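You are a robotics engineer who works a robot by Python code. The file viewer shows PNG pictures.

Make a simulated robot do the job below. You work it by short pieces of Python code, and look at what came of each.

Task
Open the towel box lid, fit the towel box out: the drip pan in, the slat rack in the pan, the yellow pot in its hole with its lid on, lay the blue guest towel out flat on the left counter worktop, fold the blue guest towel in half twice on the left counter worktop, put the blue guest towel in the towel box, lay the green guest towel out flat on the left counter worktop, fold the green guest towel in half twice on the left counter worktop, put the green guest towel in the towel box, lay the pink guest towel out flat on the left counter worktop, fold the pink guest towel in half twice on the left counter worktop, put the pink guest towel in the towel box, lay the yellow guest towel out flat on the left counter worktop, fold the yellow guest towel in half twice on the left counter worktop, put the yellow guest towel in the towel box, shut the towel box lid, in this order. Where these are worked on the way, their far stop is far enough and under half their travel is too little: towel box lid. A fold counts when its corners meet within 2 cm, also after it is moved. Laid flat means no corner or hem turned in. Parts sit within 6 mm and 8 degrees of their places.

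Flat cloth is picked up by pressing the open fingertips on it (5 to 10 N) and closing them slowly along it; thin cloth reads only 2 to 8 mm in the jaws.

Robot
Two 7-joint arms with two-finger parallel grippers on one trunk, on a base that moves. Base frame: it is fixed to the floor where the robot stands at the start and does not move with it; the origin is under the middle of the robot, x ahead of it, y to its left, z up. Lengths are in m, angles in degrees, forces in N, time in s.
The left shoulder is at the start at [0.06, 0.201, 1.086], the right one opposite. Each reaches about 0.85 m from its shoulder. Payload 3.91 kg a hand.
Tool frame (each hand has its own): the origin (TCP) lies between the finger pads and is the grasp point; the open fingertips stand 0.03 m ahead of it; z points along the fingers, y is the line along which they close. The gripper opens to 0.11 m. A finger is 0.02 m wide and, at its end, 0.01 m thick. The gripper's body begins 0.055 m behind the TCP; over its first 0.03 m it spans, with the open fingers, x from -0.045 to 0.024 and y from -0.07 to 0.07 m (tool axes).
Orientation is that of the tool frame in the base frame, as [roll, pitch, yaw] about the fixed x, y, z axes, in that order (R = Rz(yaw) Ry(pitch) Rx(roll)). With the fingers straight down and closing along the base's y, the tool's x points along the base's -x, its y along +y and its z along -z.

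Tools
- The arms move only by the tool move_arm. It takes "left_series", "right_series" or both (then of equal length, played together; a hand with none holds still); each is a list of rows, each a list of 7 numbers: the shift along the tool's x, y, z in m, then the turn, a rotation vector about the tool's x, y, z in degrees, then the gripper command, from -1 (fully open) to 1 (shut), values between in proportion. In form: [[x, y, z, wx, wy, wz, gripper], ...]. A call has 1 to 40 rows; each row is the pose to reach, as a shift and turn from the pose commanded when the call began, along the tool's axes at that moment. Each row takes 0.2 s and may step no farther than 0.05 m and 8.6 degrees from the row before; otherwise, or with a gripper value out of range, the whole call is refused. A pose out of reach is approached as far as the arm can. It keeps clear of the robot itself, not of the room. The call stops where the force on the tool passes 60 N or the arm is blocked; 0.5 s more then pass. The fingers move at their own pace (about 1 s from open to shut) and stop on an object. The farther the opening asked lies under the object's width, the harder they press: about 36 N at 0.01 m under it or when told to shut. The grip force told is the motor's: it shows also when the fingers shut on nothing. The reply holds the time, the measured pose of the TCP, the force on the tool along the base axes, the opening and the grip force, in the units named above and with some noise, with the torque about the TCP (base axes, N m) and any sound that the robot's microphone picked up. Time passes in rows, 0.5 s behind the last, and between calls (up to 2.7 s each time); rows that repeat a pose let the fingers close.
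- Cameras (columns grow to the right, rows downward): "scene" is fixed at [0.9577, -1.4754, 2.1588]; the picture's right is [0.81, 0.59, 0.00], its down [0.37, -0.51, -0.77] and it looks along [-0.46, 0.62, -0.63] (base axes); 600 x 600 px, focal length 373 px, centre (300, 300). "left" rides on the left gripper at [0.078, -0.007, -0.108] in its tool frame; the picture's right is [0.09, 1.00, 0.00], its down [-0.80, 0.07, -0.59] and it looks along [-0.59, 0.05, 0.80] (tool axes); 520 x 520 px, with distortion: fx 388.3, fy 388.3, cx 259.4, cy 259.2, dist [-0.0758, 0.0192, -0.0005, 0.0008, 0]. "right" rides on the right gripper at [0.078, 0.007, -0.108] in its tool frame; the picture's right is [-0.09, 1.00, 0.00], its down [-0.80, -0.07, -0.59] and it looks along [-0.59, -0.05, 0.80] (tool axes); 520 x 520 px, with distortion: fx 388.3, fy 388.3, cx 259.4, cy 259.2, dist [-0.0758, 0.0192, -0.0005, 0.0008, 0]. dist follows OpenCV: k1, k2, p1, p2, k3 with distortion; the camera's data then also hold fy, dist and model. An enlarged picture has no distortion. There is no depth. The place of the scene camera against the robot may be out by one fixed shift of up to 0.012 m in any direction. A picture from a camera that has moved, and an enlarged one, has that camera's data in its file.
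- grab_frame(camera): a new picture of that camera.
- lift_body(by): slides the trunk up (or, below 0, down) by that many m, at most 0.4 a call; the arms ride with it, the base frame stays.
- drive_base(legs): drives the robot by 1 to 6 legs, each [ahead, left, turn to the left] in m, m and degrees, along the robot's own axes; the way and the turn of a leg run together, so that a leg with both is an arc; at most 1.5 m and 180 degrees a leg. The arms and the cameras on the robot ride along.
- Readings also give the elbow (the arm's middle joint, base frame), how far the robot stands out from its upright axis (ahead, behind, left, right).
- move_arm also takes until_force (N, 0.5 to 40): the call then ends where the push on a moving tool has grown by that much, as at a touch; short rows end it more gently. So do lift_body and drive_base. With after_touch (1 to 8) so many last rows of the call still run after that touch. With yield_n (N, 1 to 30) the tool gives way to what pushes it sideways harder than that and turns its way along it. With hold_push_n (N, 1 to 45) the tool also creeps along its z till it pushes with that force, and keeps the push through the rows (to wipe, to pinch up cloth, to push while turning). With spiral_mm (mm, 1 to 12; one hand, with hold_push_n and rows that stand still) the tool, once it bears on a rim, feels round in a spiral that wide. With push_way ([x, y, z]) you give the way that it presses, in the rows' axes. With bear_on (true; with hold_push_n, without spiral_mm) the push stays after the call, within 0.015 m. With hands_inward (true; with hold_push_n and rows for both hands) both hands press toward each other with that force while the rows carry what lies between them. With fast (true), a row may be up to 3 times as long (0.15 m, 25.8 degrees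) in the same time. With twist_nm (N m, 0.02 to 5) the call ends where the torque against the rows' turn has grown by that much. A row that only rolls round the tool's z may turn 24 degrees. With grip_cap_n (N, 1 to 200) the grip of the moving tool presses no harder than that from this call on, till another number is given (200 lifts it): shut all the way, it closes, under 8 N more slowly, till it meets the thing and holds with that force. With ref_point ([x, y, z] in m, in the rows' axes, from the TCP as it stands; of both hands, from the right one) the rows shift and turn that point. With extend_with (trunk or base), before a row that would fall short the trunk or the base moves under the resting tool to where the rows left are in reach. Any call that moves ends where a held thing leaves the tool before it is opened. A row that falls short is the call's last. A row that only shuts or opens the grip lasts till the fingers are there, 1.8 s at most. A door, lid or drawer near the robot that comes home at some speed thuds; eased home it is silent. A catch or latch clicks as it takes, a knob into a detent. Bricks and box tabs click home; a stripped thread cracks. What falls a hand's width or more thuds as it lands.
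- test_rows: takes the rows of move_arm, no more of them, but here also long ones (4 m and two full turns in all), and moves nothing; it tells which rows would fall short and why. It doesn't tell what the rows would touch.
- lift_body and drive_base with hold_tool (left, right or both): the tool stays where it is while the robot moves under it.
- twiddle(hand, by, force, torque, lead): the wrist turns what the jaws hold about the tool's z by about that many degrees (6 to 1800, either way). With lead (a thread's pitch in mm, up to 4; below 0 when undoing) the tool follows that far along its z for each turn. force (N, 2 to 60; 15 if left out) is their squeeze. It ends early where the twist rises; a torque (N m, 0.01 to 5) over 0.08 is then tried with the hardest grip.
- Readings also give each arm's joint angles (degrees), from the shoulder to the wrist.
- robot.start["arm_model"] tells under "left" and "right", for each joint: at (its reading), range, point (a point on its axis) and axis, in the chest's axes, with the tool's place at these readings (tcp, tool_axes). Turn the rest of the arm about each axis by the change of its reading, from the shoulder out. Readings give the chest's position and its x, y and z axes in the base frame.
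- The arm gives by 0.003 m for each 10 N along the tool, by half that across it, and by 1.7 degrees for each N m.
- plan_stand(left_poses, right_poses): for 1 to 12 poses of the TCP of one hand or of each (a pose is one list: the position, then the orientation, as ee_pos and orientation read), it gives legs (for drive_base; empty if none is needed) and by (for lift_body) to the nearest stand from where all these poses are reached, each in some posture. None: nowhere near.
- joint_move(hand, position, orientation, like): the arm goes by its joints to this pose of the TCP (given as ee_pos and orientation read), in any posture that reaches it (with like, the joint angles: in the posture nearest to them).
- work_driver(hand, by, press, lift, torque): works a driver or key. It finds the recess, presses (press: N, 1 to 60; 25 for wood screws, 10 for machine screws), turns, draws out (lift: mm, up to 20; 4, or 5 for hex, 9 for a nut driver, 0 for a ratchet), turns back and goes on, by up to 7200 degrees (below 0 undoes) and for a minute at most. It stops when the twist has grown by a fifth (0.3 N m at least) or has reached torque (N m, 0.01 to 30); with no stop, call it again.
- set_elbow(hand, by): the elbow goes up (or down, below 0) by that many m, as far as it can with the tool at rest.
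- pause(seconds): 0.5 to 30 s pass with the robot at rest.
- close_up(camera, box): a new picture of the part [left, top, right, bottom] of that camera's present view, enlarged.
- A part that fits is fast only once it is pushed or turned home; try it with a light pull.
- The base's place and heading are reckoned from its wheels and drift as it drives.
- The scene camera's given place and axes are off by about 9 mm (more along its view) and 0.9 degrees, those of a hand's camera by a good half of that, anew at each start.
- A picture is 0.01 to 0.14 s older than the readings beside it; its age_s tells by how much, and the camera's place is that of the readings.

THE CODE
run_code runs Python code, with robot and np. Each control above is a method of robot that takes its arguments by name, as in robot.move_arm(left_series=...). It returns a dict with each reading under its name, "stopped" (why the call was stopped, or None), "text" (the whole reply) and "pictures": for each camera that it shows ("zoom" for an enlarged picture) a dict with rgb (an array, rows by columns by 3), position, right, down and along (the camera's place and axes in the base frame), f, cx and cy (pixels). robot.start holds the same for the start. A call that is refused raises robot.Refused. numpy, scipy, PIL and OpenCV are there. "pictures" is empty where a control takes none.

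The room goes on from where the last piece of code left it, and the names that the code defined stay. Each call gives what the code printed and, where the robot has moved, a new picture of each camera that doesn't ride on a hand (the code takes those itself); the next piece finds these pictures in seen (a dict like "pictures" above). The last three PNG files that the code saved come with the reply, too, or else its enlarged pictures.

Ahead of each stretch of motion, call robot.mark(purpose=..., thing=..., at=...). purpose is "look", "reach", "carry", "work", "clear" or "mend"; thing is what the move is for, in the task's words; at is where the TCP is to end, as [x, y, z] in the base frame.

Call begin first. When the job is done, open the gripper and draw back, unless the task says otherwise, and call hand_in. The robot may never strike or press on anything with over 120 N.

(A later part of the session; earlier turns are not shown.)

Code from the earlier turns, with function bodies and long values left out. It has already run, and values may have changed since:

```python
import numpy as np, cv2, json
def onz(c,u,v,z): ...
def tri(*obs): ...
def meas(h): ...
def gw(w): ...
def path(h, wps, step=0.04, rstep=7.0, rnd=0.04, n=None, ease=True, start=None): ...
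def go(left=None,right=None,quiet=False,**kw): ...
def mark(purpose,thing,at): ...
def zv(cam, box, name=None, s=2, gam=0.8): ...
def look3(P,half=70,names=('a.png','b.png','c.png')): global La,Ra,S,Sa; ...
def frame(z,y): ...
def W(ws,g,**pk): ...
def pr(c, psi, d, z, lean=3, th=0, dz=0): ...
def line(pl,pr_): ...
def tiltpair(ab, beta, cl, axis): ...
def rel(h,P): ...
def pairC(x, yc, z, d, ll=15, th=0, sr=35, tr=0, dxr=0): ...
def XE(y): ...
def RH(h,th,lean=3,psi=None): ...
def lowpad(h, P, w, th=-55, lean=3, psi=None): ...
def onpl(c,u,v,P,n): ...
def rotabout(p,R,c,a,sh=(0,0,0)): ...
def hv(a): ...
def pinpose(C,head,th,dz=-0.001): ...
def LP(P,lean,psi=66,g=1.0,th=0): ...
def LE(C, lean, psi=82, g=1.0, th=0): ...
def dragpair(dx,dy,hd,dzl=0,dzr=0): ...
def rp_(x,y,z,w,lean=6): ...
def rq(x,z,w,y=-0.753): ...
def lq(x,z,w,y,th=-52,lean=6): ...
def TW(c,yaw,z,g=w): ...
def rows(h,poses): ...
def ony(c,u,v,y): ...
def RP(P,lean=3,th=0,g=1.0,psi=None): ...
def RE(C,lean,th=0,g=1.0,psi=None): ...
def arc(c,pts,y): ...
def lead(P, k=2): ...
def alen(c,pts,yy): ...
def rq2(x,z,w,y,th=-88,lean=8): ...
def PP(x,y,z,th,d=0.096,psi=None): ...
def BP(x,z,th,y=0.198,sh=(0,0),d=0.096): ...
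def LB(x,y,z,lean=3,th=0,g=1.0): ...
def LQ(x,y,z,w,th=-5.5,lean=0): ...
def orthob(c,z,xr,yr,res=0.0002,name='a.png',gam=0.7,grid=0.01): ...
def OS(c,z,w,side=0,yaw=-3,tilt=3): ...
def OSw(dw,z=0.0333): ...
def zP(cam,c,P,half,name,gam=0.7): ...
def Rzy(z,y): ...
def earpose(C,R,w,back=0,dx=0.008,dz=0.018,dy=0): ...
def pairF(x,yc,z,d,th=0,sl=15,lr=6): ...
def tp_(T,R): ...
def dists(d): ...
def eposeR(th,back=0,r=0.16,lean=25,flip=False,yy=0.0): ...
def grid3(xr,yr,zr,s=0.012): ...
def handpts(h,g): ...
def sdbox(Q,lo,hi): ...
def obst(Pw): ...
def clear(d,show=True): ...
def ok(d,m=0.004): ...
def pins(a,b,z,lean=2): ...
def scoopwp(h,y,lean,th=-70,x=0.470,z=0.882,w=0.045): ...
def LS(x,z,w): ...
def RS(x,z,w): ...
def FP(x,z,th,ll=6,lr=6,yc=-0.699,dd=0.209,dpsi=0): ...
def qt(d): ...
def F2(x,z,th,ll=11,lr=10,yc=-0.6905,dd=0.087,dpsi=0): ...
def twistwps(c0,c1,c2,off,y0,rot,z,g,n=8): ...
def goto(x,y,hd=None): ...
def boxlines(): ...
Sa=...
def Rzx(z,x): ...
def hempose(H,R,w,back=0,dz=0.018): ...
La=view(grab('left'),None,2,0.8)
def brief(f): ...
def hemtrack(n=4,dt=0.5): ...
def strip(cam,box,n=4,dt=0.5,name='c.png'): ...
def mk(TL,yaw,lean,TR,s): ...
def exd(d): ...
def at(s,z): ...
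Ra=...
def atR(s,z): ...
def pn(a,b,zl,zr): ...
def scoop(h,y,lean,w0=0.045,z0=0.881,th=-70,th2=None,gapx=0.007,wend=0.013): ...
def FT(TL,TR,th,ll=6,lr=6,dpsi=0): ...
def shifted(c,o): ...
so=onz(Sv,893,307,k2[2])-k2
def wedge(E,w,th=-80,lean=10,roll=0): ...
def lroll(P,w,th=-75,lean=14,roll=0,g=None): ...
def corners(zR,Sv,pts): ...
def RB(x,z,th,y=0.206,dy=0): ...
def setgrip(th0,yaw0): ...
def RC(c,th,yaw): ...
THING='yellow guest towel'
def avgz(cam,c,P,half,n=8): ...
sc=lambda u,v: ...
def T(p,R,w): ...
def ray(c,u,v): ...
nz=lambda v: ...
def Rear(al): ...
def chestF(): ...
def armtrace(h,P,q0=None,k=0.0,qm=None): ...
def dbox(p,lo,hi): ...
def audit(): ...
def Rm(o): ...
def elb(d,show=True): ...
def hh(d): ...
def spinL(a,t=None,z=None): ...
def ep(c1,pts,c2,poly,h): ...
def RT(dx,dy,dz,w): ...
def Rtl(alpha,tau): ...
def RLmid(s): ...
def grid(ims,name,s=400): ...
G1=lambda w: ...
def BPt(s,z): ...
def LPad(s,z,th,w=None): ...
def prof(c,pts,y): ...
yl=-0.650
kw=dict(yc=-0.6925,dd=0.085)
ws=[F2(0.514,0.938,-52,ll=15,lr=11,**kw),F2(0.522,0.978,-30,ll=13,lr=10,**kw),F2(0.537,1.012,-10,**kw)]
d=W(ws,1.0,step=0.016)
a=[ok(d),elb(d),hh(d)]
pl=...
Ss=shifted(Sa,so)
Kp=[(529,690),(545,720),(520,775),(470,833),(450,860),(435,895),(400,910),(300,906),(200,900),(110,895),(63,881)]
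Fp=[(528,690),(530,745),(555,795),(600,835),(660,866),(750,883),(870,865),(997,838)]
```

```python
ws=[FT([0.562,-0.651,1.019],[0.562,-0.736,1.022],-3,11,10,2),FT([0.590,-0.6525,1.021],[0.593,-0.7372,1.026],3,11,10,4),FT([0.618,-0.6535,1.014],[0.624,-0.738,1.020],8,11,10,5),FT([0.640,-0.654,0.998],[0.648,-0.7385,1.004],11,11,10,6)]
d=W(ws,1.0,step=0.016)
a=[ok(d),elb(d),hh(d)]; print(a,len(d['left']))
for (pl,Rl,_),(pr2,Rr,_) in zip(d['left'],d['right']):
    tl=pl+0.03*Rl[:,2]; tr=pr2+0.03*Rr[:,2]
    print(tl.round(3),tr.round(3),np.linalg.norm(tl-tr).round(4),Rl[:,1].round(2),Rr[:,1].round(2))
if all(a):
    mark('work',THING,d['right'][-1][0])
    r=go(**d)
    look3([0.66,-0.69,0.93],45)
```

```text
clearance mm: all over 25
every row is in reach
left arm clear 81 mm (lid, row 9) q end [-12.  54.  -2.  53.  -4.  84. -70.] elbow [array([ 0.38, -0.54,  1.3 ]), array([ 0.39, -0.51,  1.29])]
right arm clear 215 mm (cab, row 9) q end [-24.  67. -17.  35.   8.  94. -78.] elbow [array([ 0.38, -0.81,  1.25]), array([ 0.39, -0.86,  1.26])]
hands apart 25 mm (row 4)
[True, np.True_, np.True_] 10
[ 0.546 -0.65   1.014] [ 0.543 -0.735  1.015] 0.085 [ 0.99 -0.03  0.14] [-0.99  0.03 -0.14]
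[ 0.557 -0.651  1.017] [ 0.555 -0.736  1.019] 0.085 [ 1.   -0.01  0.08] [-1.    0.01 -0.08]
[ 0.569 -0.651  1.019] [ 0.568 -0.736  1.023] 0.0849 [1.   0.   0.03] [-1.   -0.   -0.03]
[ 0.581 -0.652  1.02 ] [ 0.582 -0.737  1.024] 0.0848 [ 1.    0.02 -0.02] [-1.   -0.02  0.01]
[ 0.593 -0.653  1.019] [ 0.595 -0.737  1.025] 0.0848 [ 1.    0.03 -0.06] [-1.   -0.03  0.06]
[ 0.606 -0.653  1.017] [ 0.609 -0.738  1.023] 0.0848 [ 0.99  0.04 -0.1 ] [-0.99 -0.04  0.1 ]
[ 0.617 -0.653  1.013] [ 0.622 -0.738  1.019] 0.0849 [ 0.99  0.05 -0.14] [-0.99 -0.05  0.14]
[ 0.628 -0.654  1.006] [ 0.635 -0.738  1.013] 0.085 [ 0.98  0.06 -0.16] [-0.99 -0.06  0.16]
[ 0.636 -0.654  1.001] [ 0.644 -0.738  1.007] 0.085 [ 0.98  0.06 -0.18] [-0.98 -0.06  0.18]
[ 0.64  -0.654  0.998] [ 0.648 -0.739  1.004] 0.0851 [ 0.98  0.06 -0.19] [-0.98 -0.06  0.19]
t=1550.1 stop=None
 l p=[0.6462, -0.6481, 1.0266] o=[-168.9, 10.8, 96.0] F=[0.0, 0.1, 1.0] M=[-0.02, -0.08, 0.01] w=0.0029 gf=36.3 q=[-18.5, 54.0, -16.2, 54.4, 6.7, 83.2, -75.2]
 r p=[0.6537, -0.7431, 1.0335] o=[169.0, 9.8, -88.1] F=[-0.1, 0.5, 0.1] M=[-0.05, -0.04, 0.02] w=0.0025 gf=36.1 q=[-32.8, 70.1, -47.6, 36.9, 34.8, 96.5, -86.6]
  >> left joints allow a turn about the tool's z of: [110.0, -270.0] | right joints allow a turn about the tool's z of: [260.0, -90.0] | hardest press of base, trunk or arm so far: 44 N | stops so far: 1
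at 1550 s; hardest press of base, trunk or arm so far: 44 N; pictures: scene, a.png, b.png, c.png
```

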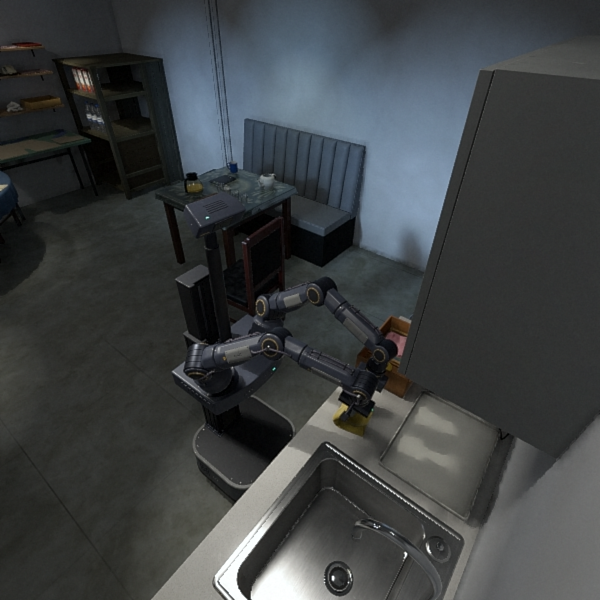

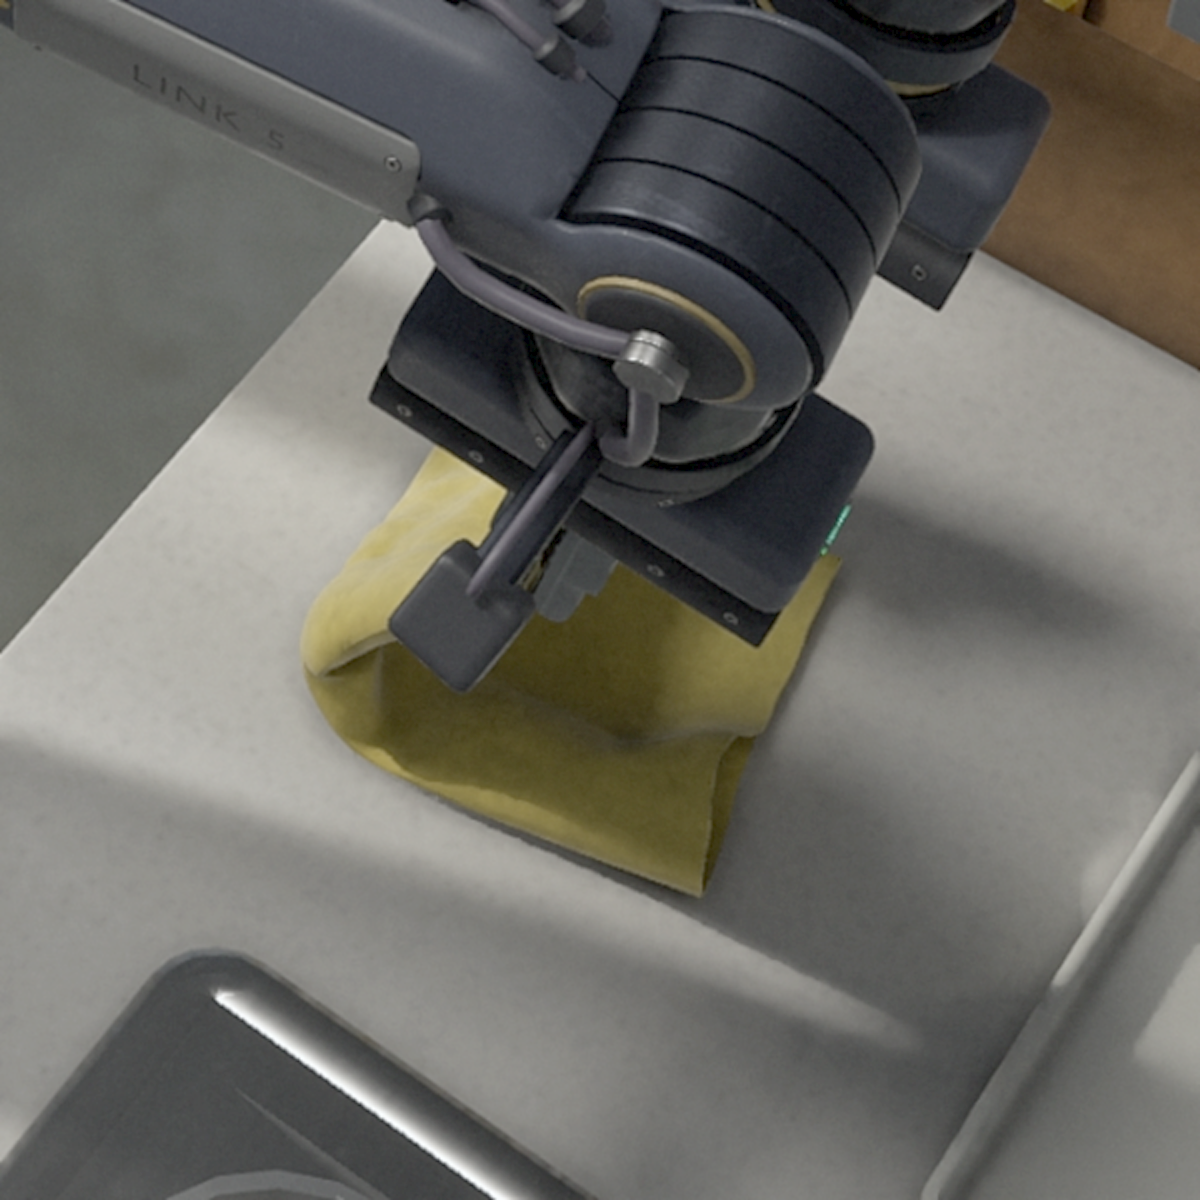

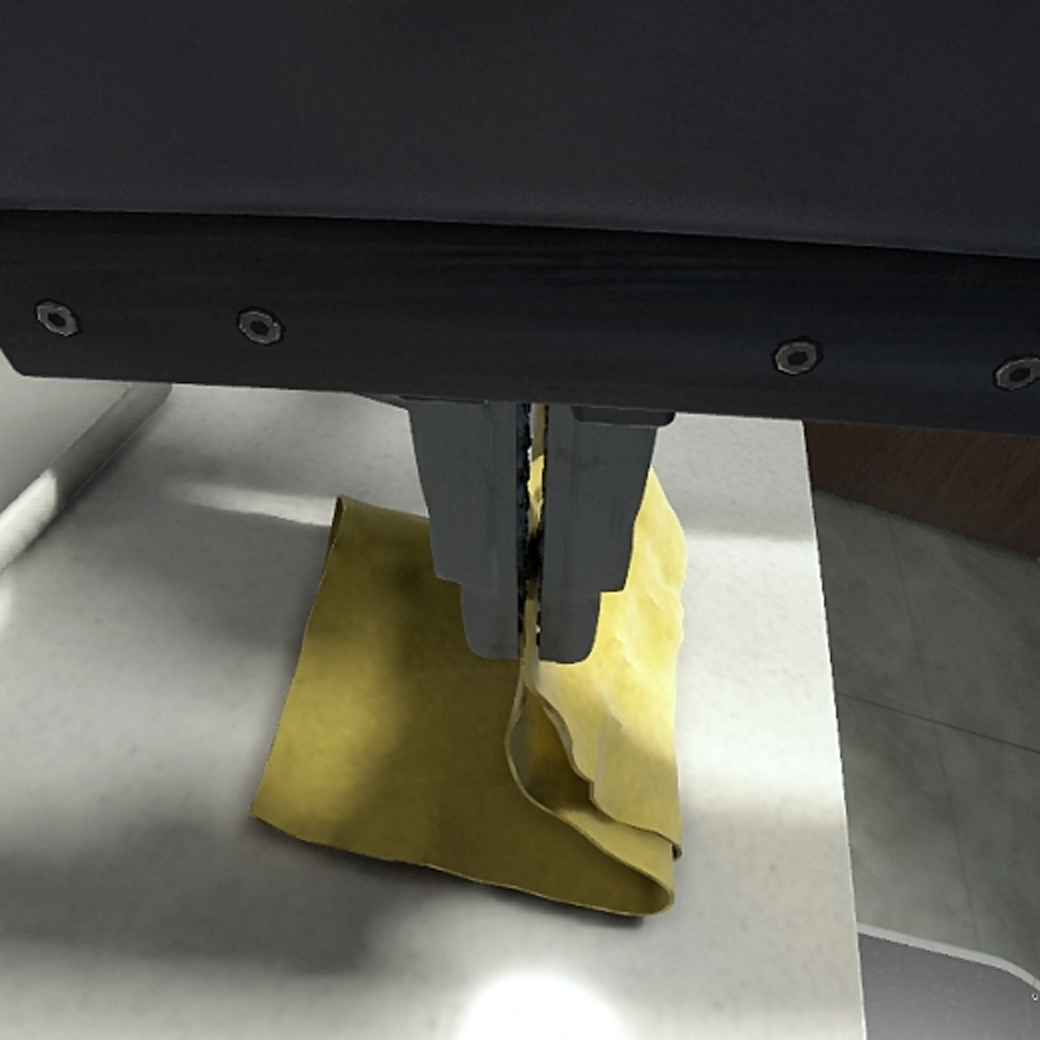

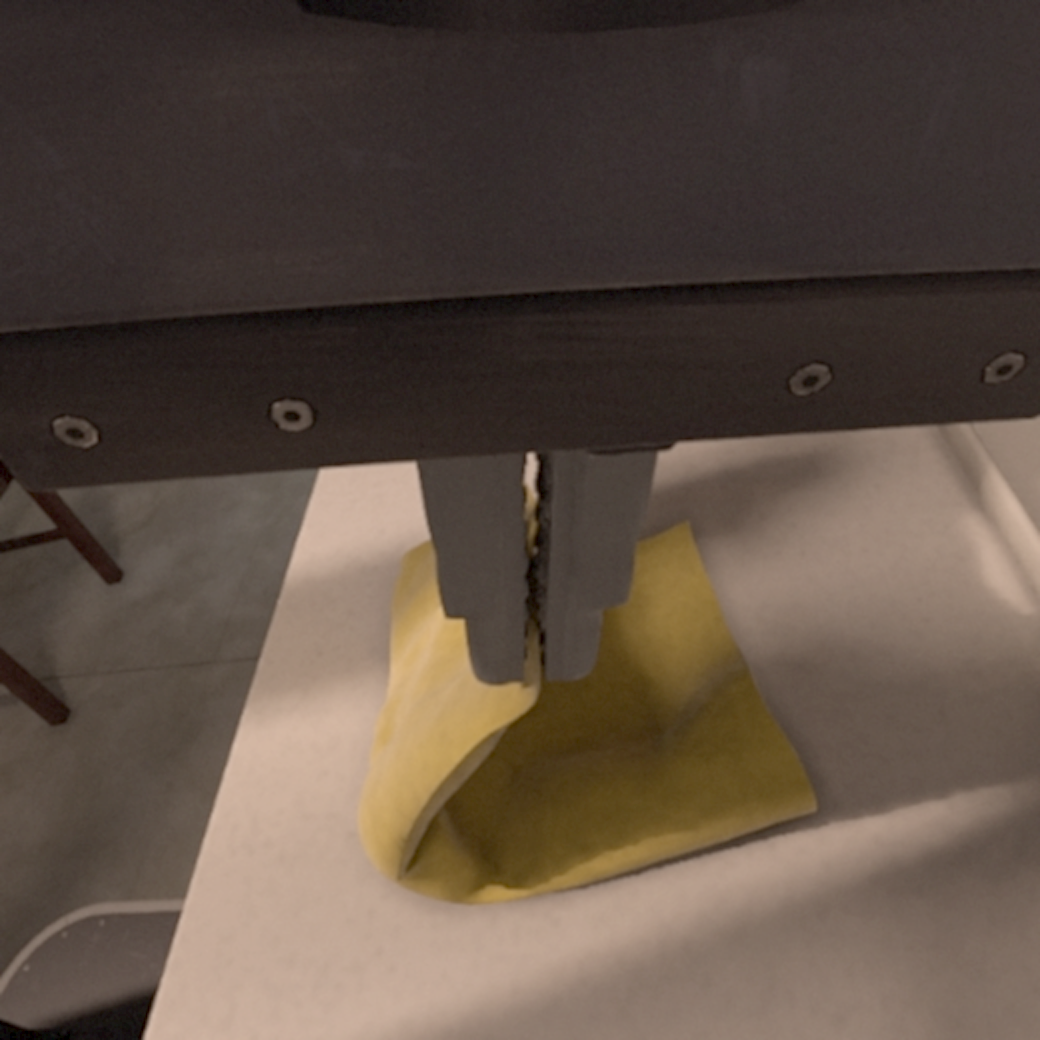

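```python
Ss=shifted(Sa,so)
NR=tri((La,250,814),(Ra,688,520)); print('NR',NR)
FF=tri((La,341,494),(Ra,817,808)); print('Ffar',FF,tri((Ra,817,808),(Ss,704,894)))
print('kink',tri((Ra,402,876),(Ss,325,675)))
print('Knose',tri((La,676,858),(Ra,407,552)))
Kin=[(530,610),(525,680),(510,725),(508,760),(525,795),(570,825),(630,865),(668,890),(672,905),(650,915),(600,910),(520,890),(420,865),(310,842),(250,814)]
for y in (-0.630,-0.636):
    P=np.array([ony(La,u,v,y) for u,v in Kin]); print(y,P[:,[0,2]].round(3).tolist(),np.cumsum(np.linalg.norm(np.diff(P,axis=0),axis=1)).round(3))
Fp=[(535,620),(538,700),(500,728),(450,780),(420,825),(402,876),(430,895),(480,903),(560,890),(680,855),(817,808)]
for y in (-0.748,-0.755):
    P=np.array([ony(Ra,u,v,y) for u,v in Fp]); print(y,P[:,[0,2]].round(3).tolist(),np.cumsum(np.linalg.norm(np.diff(P,axis=0),axis=1)).round(3))
zv('left',[440,640,740,940],'a.png',2,0.7)
```

```text
NR (array([ 0.6948, -0.6322,  0.9238]), [0.0007, 0.0007])
Ffar (array([ 0.7087, -0.7477,  0.9279]), [0.0006, 0.0006]) (array([ 0.7132, -0.7386,  0.9067]), [0.0001, 0.0001])
kink (array([ 0.5978, -0.7532,  0.9263]), [0.0019, 0.0019])
Knose (array([ 0.5909, -0.6397,  0.9397]), [0.0018, 0.0018])
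-0.63 [[0.645, 1.028], [0.642, 1.01], [0.641, 0.995], [0.639, 0.983], [0.633, 0.971], [0.621, 0.963], [0.604, 0.951], [0.592, 0.943], [0.588, 0.936], [0.591, 0.927], [0.603, 0.923], [0.624, 0.924], [0.65, 0.924], [0.678, 0.922], [0.693, 0.929]] [0.018 0.033 0.045 0.058 0.073 0.094 0.108 0.117 0.126 0.138 0.159 0.185 0.213 0.23 ]
-0.636 [[0.644, 1.021], [0.641, 1.002], [0.64, 0.986], [0.638, 0.973], [0.632, 0.96], [0.619, 0.952], [0.6, 0.939], [0.587, 0.93], [0.583, 0.922], [0.586, 0.913], [0.599, 0.908], [0.622, 0.909], [0.649, 0.91], [0.68, 0.907], [0.696, 0.915]] [0.02  0.035 0.048 0.063 0.078 0.101 0.116 0.125 0.135 0.148 0.171 0.199 0.229 0.247]
-0.748 [[0.653, 1.024], [0.648, 0.998], [0.638, 0.989], [0.622, 0.969], [0.607, 0.948], [0.592, 0.916], [0.596, 0.899], [0.609, 0.889], [0.635, 0.893], [0.672, 0.909], [0.709, 0.929]] [0.026 0.04  0.066 0.091 0.127 0.143 0.16  0.187 0.227 0.269]
-0.755 [[0.654, 1.032], [0.65, 1.009], [0.641, 1.001], [0.626, 0.982], [0.613, 0.962], [0.598, 0.933], [0.602, 0.918], [0.614, 0.908], [0.638, 0.912], [0.672, 0.927], [0.706, 0.945]] [0.024 0.036 0.06  0.084 0.116 0.132 0.148 0.172 0.209 0.248]
at 1550 s; hardest press of base, trunk or arm so far: 44 N; pictures: a.png
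```

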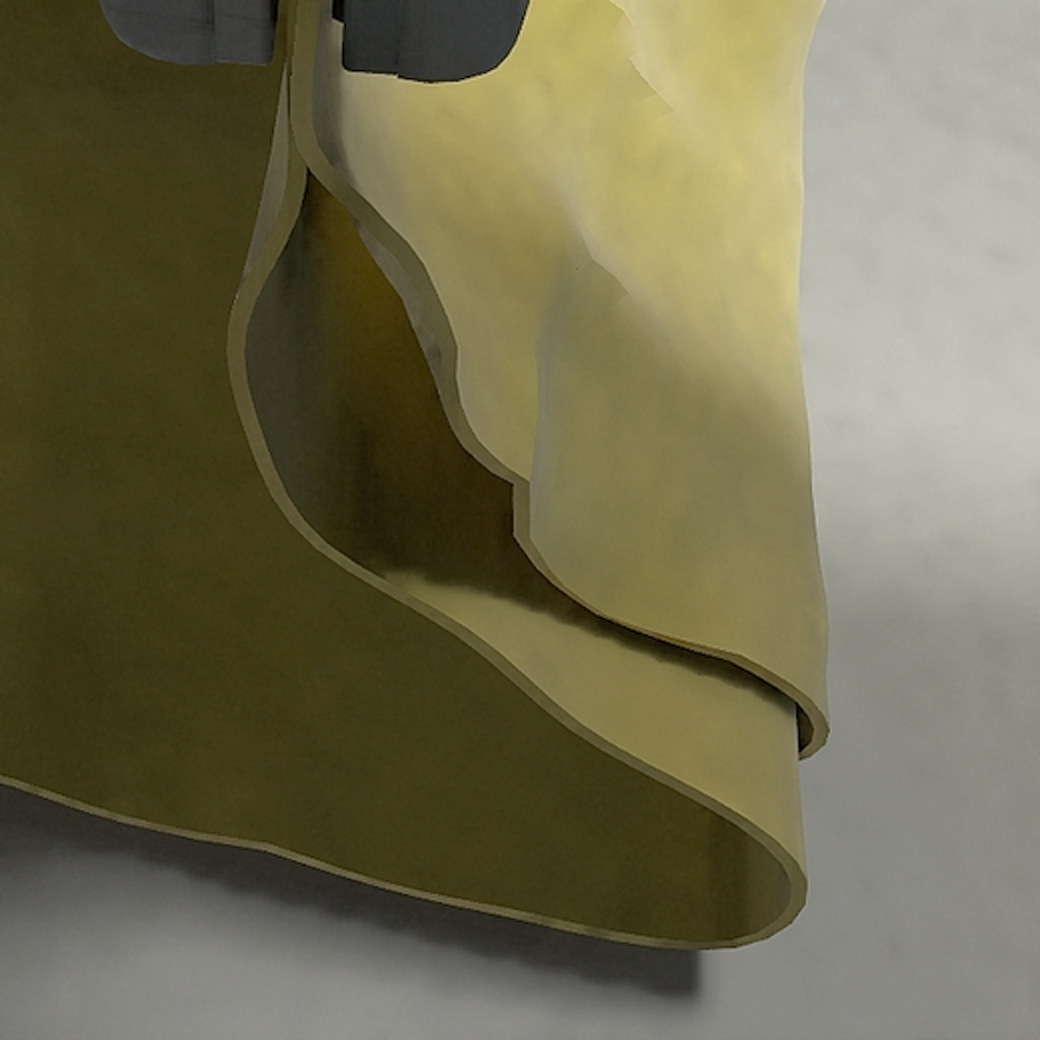

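```python
TLe=np.array([0.668,-0.6535,0.942]); TRe=np.array([0.679,-0.7378,0.950])
ws=[FT([0.653,-0.654,0.978],[0.664,-0.7383,0.986],12,11,10,7),FT([0.663,-0.6537,0.958],[0.674,-0.738,0.966],12,11,10,8),FT(TLe,TRe,12,11,10,8)]
d=W(ws,1.0,step=0.010)
a=[ok(d),elb(d),hh(d)]; print(a,len(d['left']))
if all(a):
    mark('work',THING,d['right'][-1][0])
    r=go(**d)
    look3([0.66,-0.69,0.93],45)
```

```text
clearance mm: all over 25
every row is in reach
left arm clear 63 mm (lid, row 7) q end [-10.  63.  -4.  46.  -2.  82. -71.] elbow [array([ 0.42, -0.55,  1.25]), array([ 0.42, -0.53,  1.25])]
right arm clear 206 mm (counter, row 7) q end [-20.  81. -23.  15.  15. 101. -81.] elbow [array([ 0.42, -0.83,  1.17]), array([ 0.43, -0.84,  1.18])]
hands apart 26 mm (row 0)
[True, np.True_, np.True_] 8
t=1552.8 stop=None
 l p=[0.6749, -0.6472, 0.9709] o=[-167.9, 10.9, 97.9] F=[0.2, 0.1, 1.0] M=[-0.03, -0.04, 0.01] w=0.0029 gf=35.8 q=[-14.4, 62.9, -15.3, 46.7, 7.5, 82.2, -75.2]
 r p=[0.6861, -0.7421, 0.9792] o=[167.9, 9.8, -86.4] F=[-0.3, 0.9, 0.0] M=[-0.11, -0.07, 0.02] w=0.0025 gf=36.1 q=[-23.4, 81.3, -44.7, 17.8, 35.5, 100.7, -84.1]
  >> left joints allow a turn about the tool's z of: [110.0, -260.0] | right joints allow a turn about the tool's z of: [260.0, -90.0] | hardest press of base, trunk or arm so far: 44 N | stops so far: 1
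at 1553 s; hardest press of base, trunk or arm so far: 44 N; pictures: scene, a.png, b.png, c.png
```

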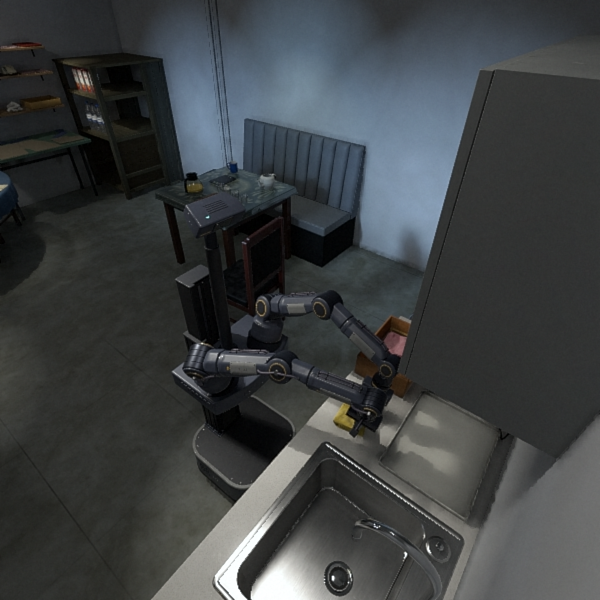

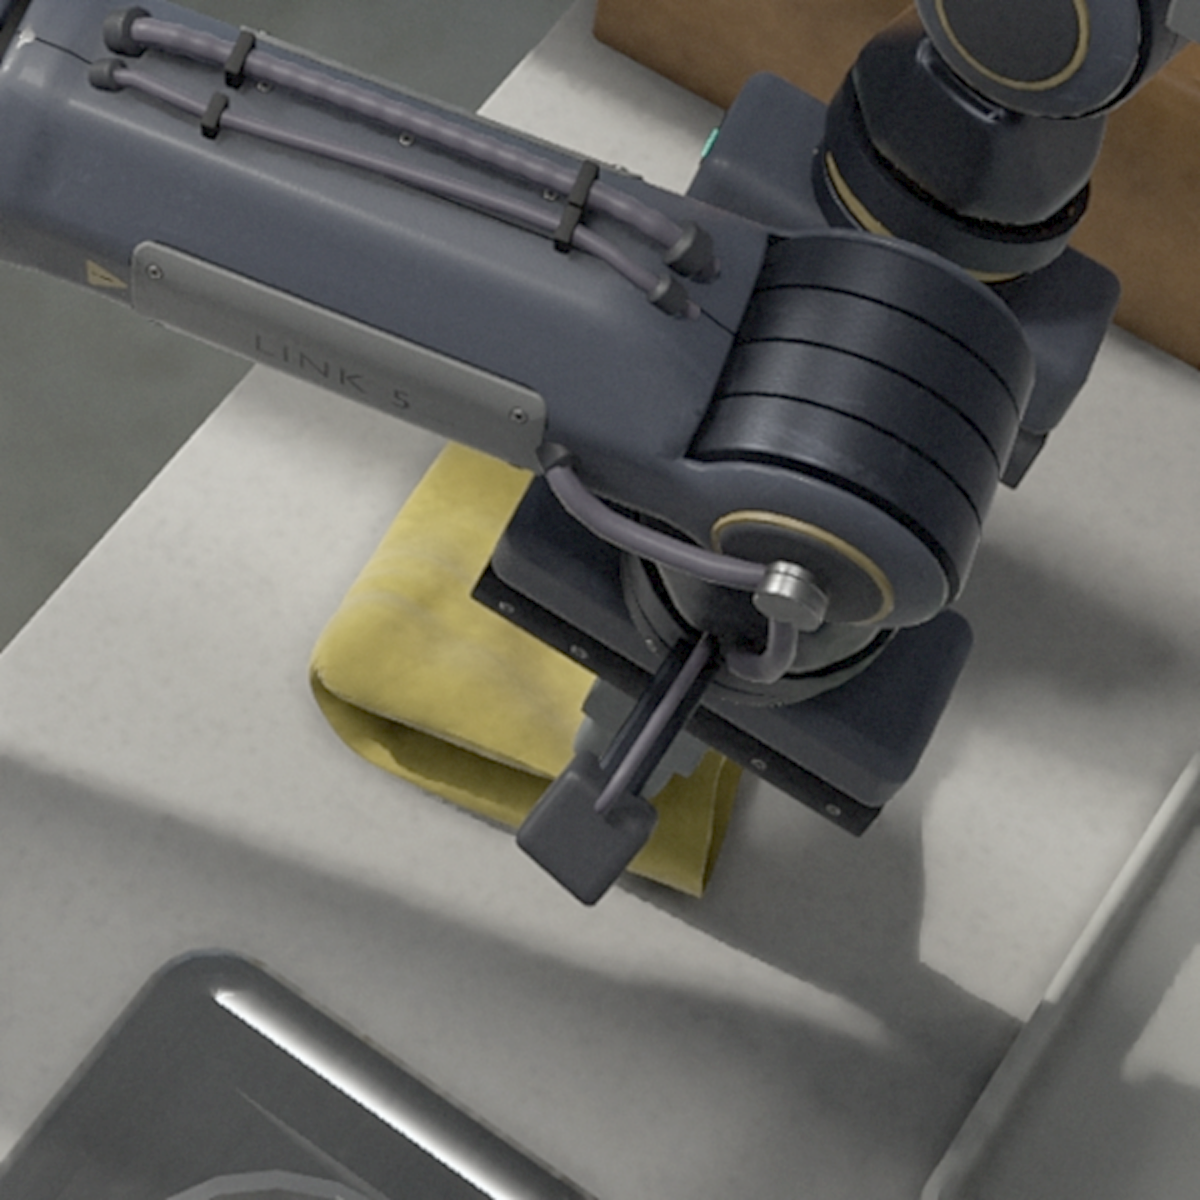

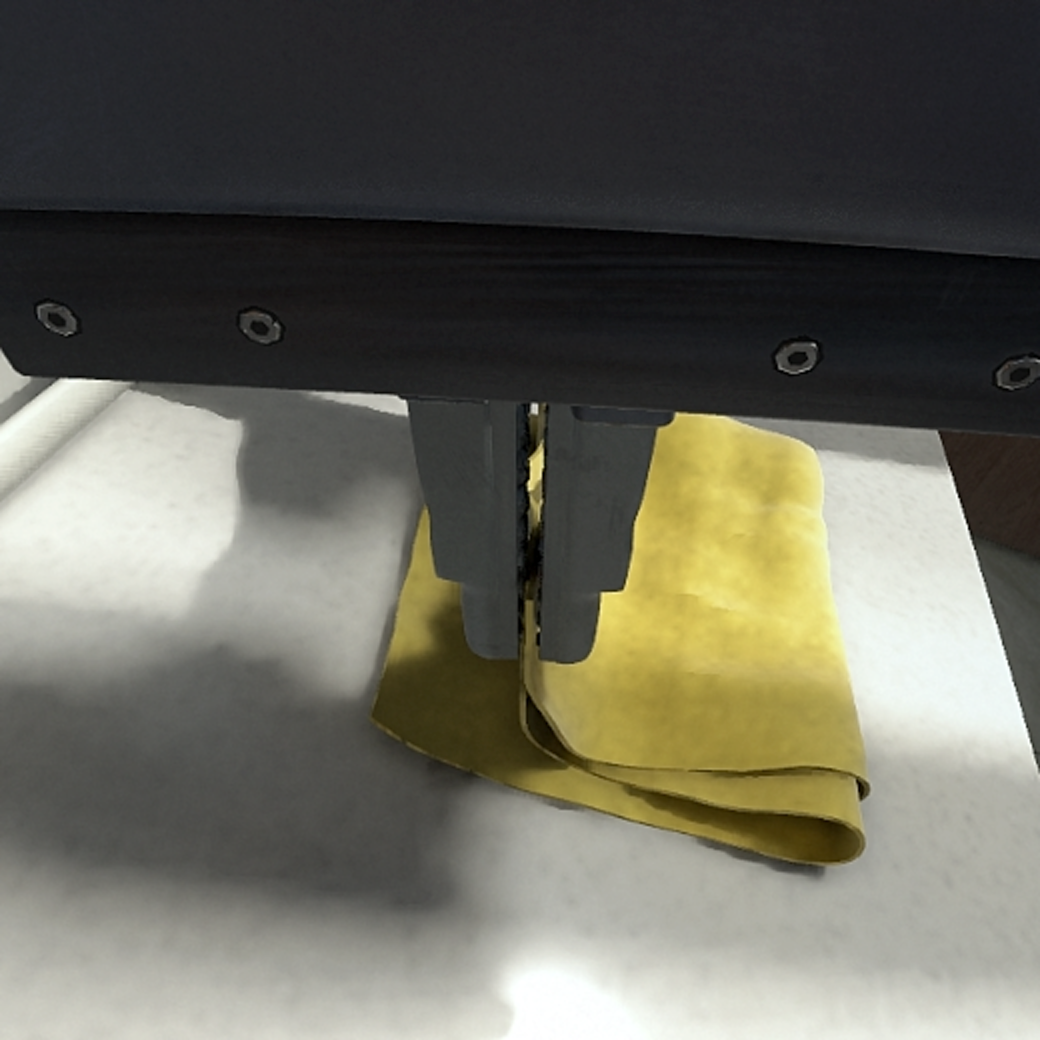

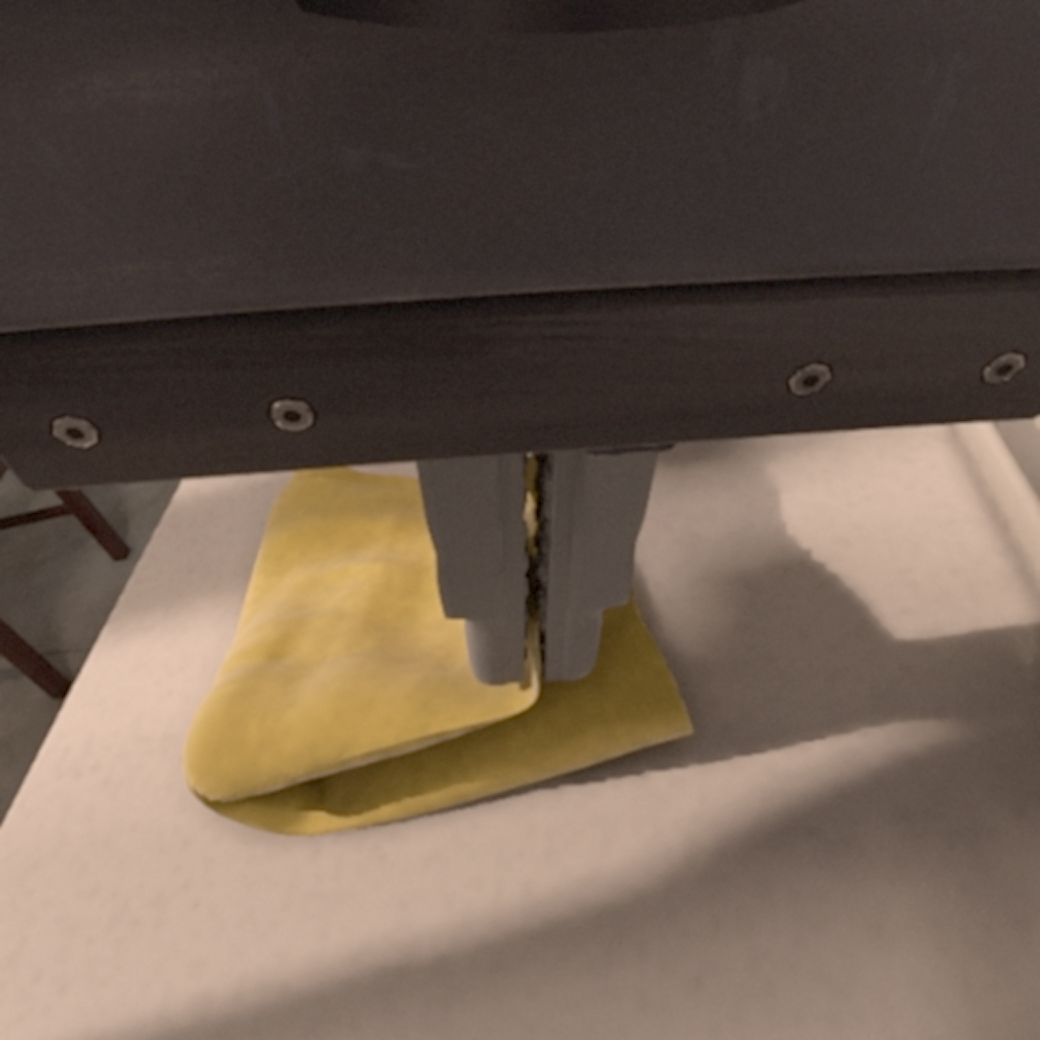

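```python
for z in (0.918,0.922,0.926): print(z,'NR',onz(La,370,717,z).round(4))
for z in (0.912,0.918,0.924): print(z,'Ffar',onz(Ra,693,732,z).round(4))
def prof2(c,pts):
    P=np.array([ony(c,u,v,y) for u,v,y in pts]); print(P.round(4).tolist(),np.cumsum(np.linalg.norm(np.diff(P,axis=0),axis=1)).round(4))
print('outer');prof2(La,[(530,600,-0.634),(529,680,-0.634),(545,718,-0.635),(572,755,-0.635),(620,768,-0.636),(700,770,-0.638),(800,769,-0.640),(850,772,-0.641),(869,788,-0.641)])
print('inner');prof2(La,[(522,660,-0.642),(522,720,-0.640),(540,748,-0.638),(580,768,-0.636),(650,790,-0.634),(740,808,-0.633),(820,815,-0.633),(855,828,-0.633),(863,845,-0.633),(830,864,-0.633),(740,845,-0.633),(600,808,-0.633),(480,775,-0.633),(370,717,-0.633)])
print('F');prof2(Ra,[(534,620,-0.751),(535,695,-0.751),(510,715,-0.751),(400,755,-0.752),(300,783,-0.753),(215,802,-0.754)])
for h in ('left','right'):
    p,R=meas(h); print(h,(p+0.03*R[:,2]).round(4))
zv('left',[340,560,640,860],'a.png',2,0.6)
```

```text
0.918 NR [ 0.6958 -0.6357  0.918 ]
0.922 NR [ 0.6954 -0.6333  0.922 ]
0.926 NR [ 0.6949 -0.6309  0.926 ]
0.912 Ffar [ 0.7106 -0.7407  0.912 ]
0.918 Ffar [ 0.7105 -0.7441  0.918 ]
0.924 Ffar [ 0.7104 -0.7475  0.924 ]
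outer
[[0.673, -0.634, 0.9688], [0.6681, -0.634, 0.9481], [0.6623, -0.635, 0.9366], [0.654, -0.635, 0.9267], [0.6435, -0.636, 0.9254], [0.6278, -0.638, 0.9296], [0.6093, -0.64, 0.9365], [0.5994, -0.641, 0.9387], [0.5932, -0.641, 0.9352]] [0.0213 0.0343 0.0471 0.0578 0.0741 0.094  0.1042 0.1113]
inner
[[0.6697, -0.642, 0.9429], [0.6654, -0.64, 0.9263], [0.6598, -0.638, 0.9212], [0.6508, -0.636, 0.9212], [0.6362, -0.634, 0.9237], [0.6185, -0.633, 0.9279], [0.6038, -0.633, 0.9332], [0.5956, -0.633, 0.932], [0.5908, -0.633, 0.9267], [0.5924, -0.633, 0.9159], [0.6121, -0.633, 0.9138], [0.6436, -0.633, 0.9131], [0.6701, -0.633, 0.9126], [0.6953, -0.633, 0.9224]] [0.0173 0.025  0.0343 0.0492 0.0675 0.083  0.0913 0.0985 0.1094 0.1292 0.1607 0.1872 0.2143]
F
[[0.6861, -0.751, 0.9743], [0.6813, -0.751, 0.9513], [0.6748, -0.751, 0.9452], [0.6482, -0.752, 0.936], [0.6222, -0.753, 0.9299], [0.599, -0.754, 0.9265]] [0.0235 0.0324 0.0606 0.0873 0.1108]
left [ 0.6694 -0.6536  0.9421]
right [ 0.6795 -0.7375  0.9503]
at 1553 s; hardest press of base, trunk or arm so far: 44 N; pictures: a.png
```

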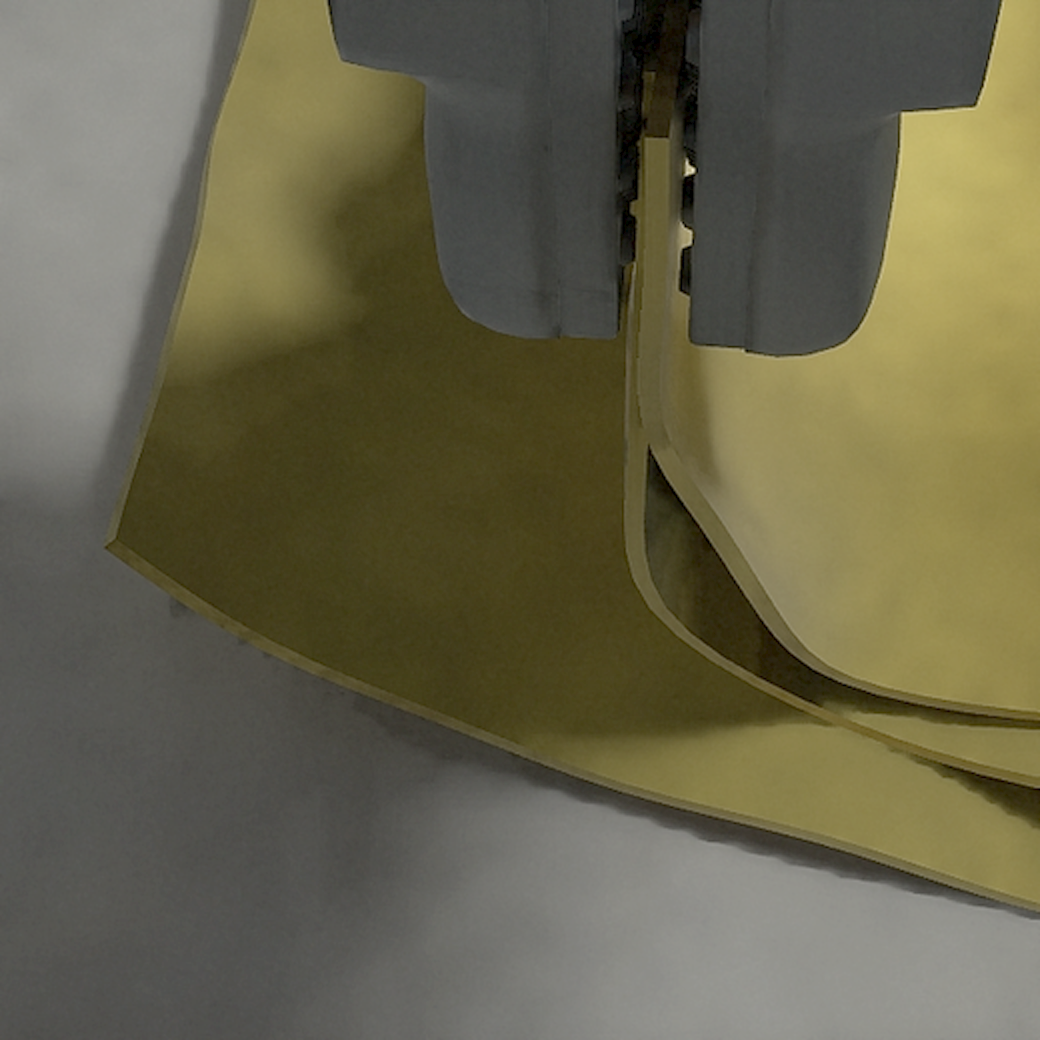

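```python
w0=FT(TLe+[-0.001,0,0.002],TRe+[0,0,0.002],12,11,10,8)
w1=FT(TLe+[-0.002,0,0.020],TRe+[-0.002,0,0.020],10,11,10,8)
w2=FT(TLe+[-0.014,0.003,0.050],TRe+[-0.018,-0.012,0.048],4,9,10,6)
g1=gw(0.05)
d=dict(left=[(w0[0][0],w0[0][1],g1)]*3,right=[(w0[1][0],w0[1][1],g1)]*3)
L2=path('left',[(w1[0][0],w1[0][1],g1),(w2[0][0],w2[0][1],gw(0.056))],step=0.012,n=6,start=(w0[0][0],w0[0][1],g1))
R2=path('right',[(w1[1][0],w1[1][1],g1),(w2[1][0],w2[1][1],g1)],step=0.012,n=6,start=(w0[1][0],w0[1][1],g1))
d['left']+=L2; d['right']+=R2
a=[ok(d),elb(d),hh(d)]; print(a,len(d['left']),len(d['right']))
print([(np.round(p+0.03*R[:,2],4).tolist(),round(g_,2)) for p,R,g_ in d['left']])
if all(a):
    mark('clear',THING,d['right'][-1][0])
    r=go(**d)
    look3([0.66,-0.69,0.93],45)
```

```text
clearance mm: all over 25
every row is in reach
left arm clear 63 mm (lid, row 2) q end [-14.  52.  -4.  58.  -7.  75. -70.] elbow [array([ 0.38, -0.54,  1.31]), array([ 0.38, -0.52,  1.31])]
right arm clear 207 mm (counter, row 0) q end [-27.  62. -22.  45.  11.  83. -82.] elbow [array([ 0.37, -0.81,  1.27]), array([ 0.38, -0.86,  1.28])]
hands apart 26 mm (row 3)
[True, np.True_, np.True_] 9 9
[([0.667, -0.6535, 0.944], 0.09), ([0.667, -0.6535, 0.944], 0.09), ([0.667, -0.6535, 0.944], 0.09), ([0.6666, -0.6535, 0.9506], 0.09), ([0.6646, -0.6533, 0.9629], 0.09), ([0.662, -0.6525, 0.9716], 0.06), ([0.6583, -0.6516, 0.9812], 0.02), ([0.6554, -0.6508, 0.9885], -0.01), ([0.654, -0.6505, 0.992], -0.02)]
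t=1555.7 stop=None
 l p=[0.6573, -0.6456, 1.0209] o=[-175.7, 9.0, 94.7] F=[0.3, 0.1, 0.5] M=[-0.01, 0.01, 0.01] w=0.0558 gf=0.0 q=[-21.0, 52.7, -18.9, 58.4, 5.0, 75.3, -76.0]
 r p=[0.6637, -0.7542, 1.0286] o=[176.0, 9.9, -86.8] F=[0.3, 0.7, -0.2] M=[-0.09, 0.05, 0.02] w=0.0500 gf=0.1 q=[-35.7, 67.3, -50.1, 45.3, 35.3, 86.6, -91.5]
  >> left joints allow a turn about the tool's z of: [110.0, -270.0] | right joints allow a turn about the tool's z of: [270.0, -90.0] | hardest press of base, trunk or arm so far: 44 N | stops so far: 1
at 1556 s; hardest press of base, trunk or arm so far: 44 N; pictures: scene, a.png, b.png, c.png
```

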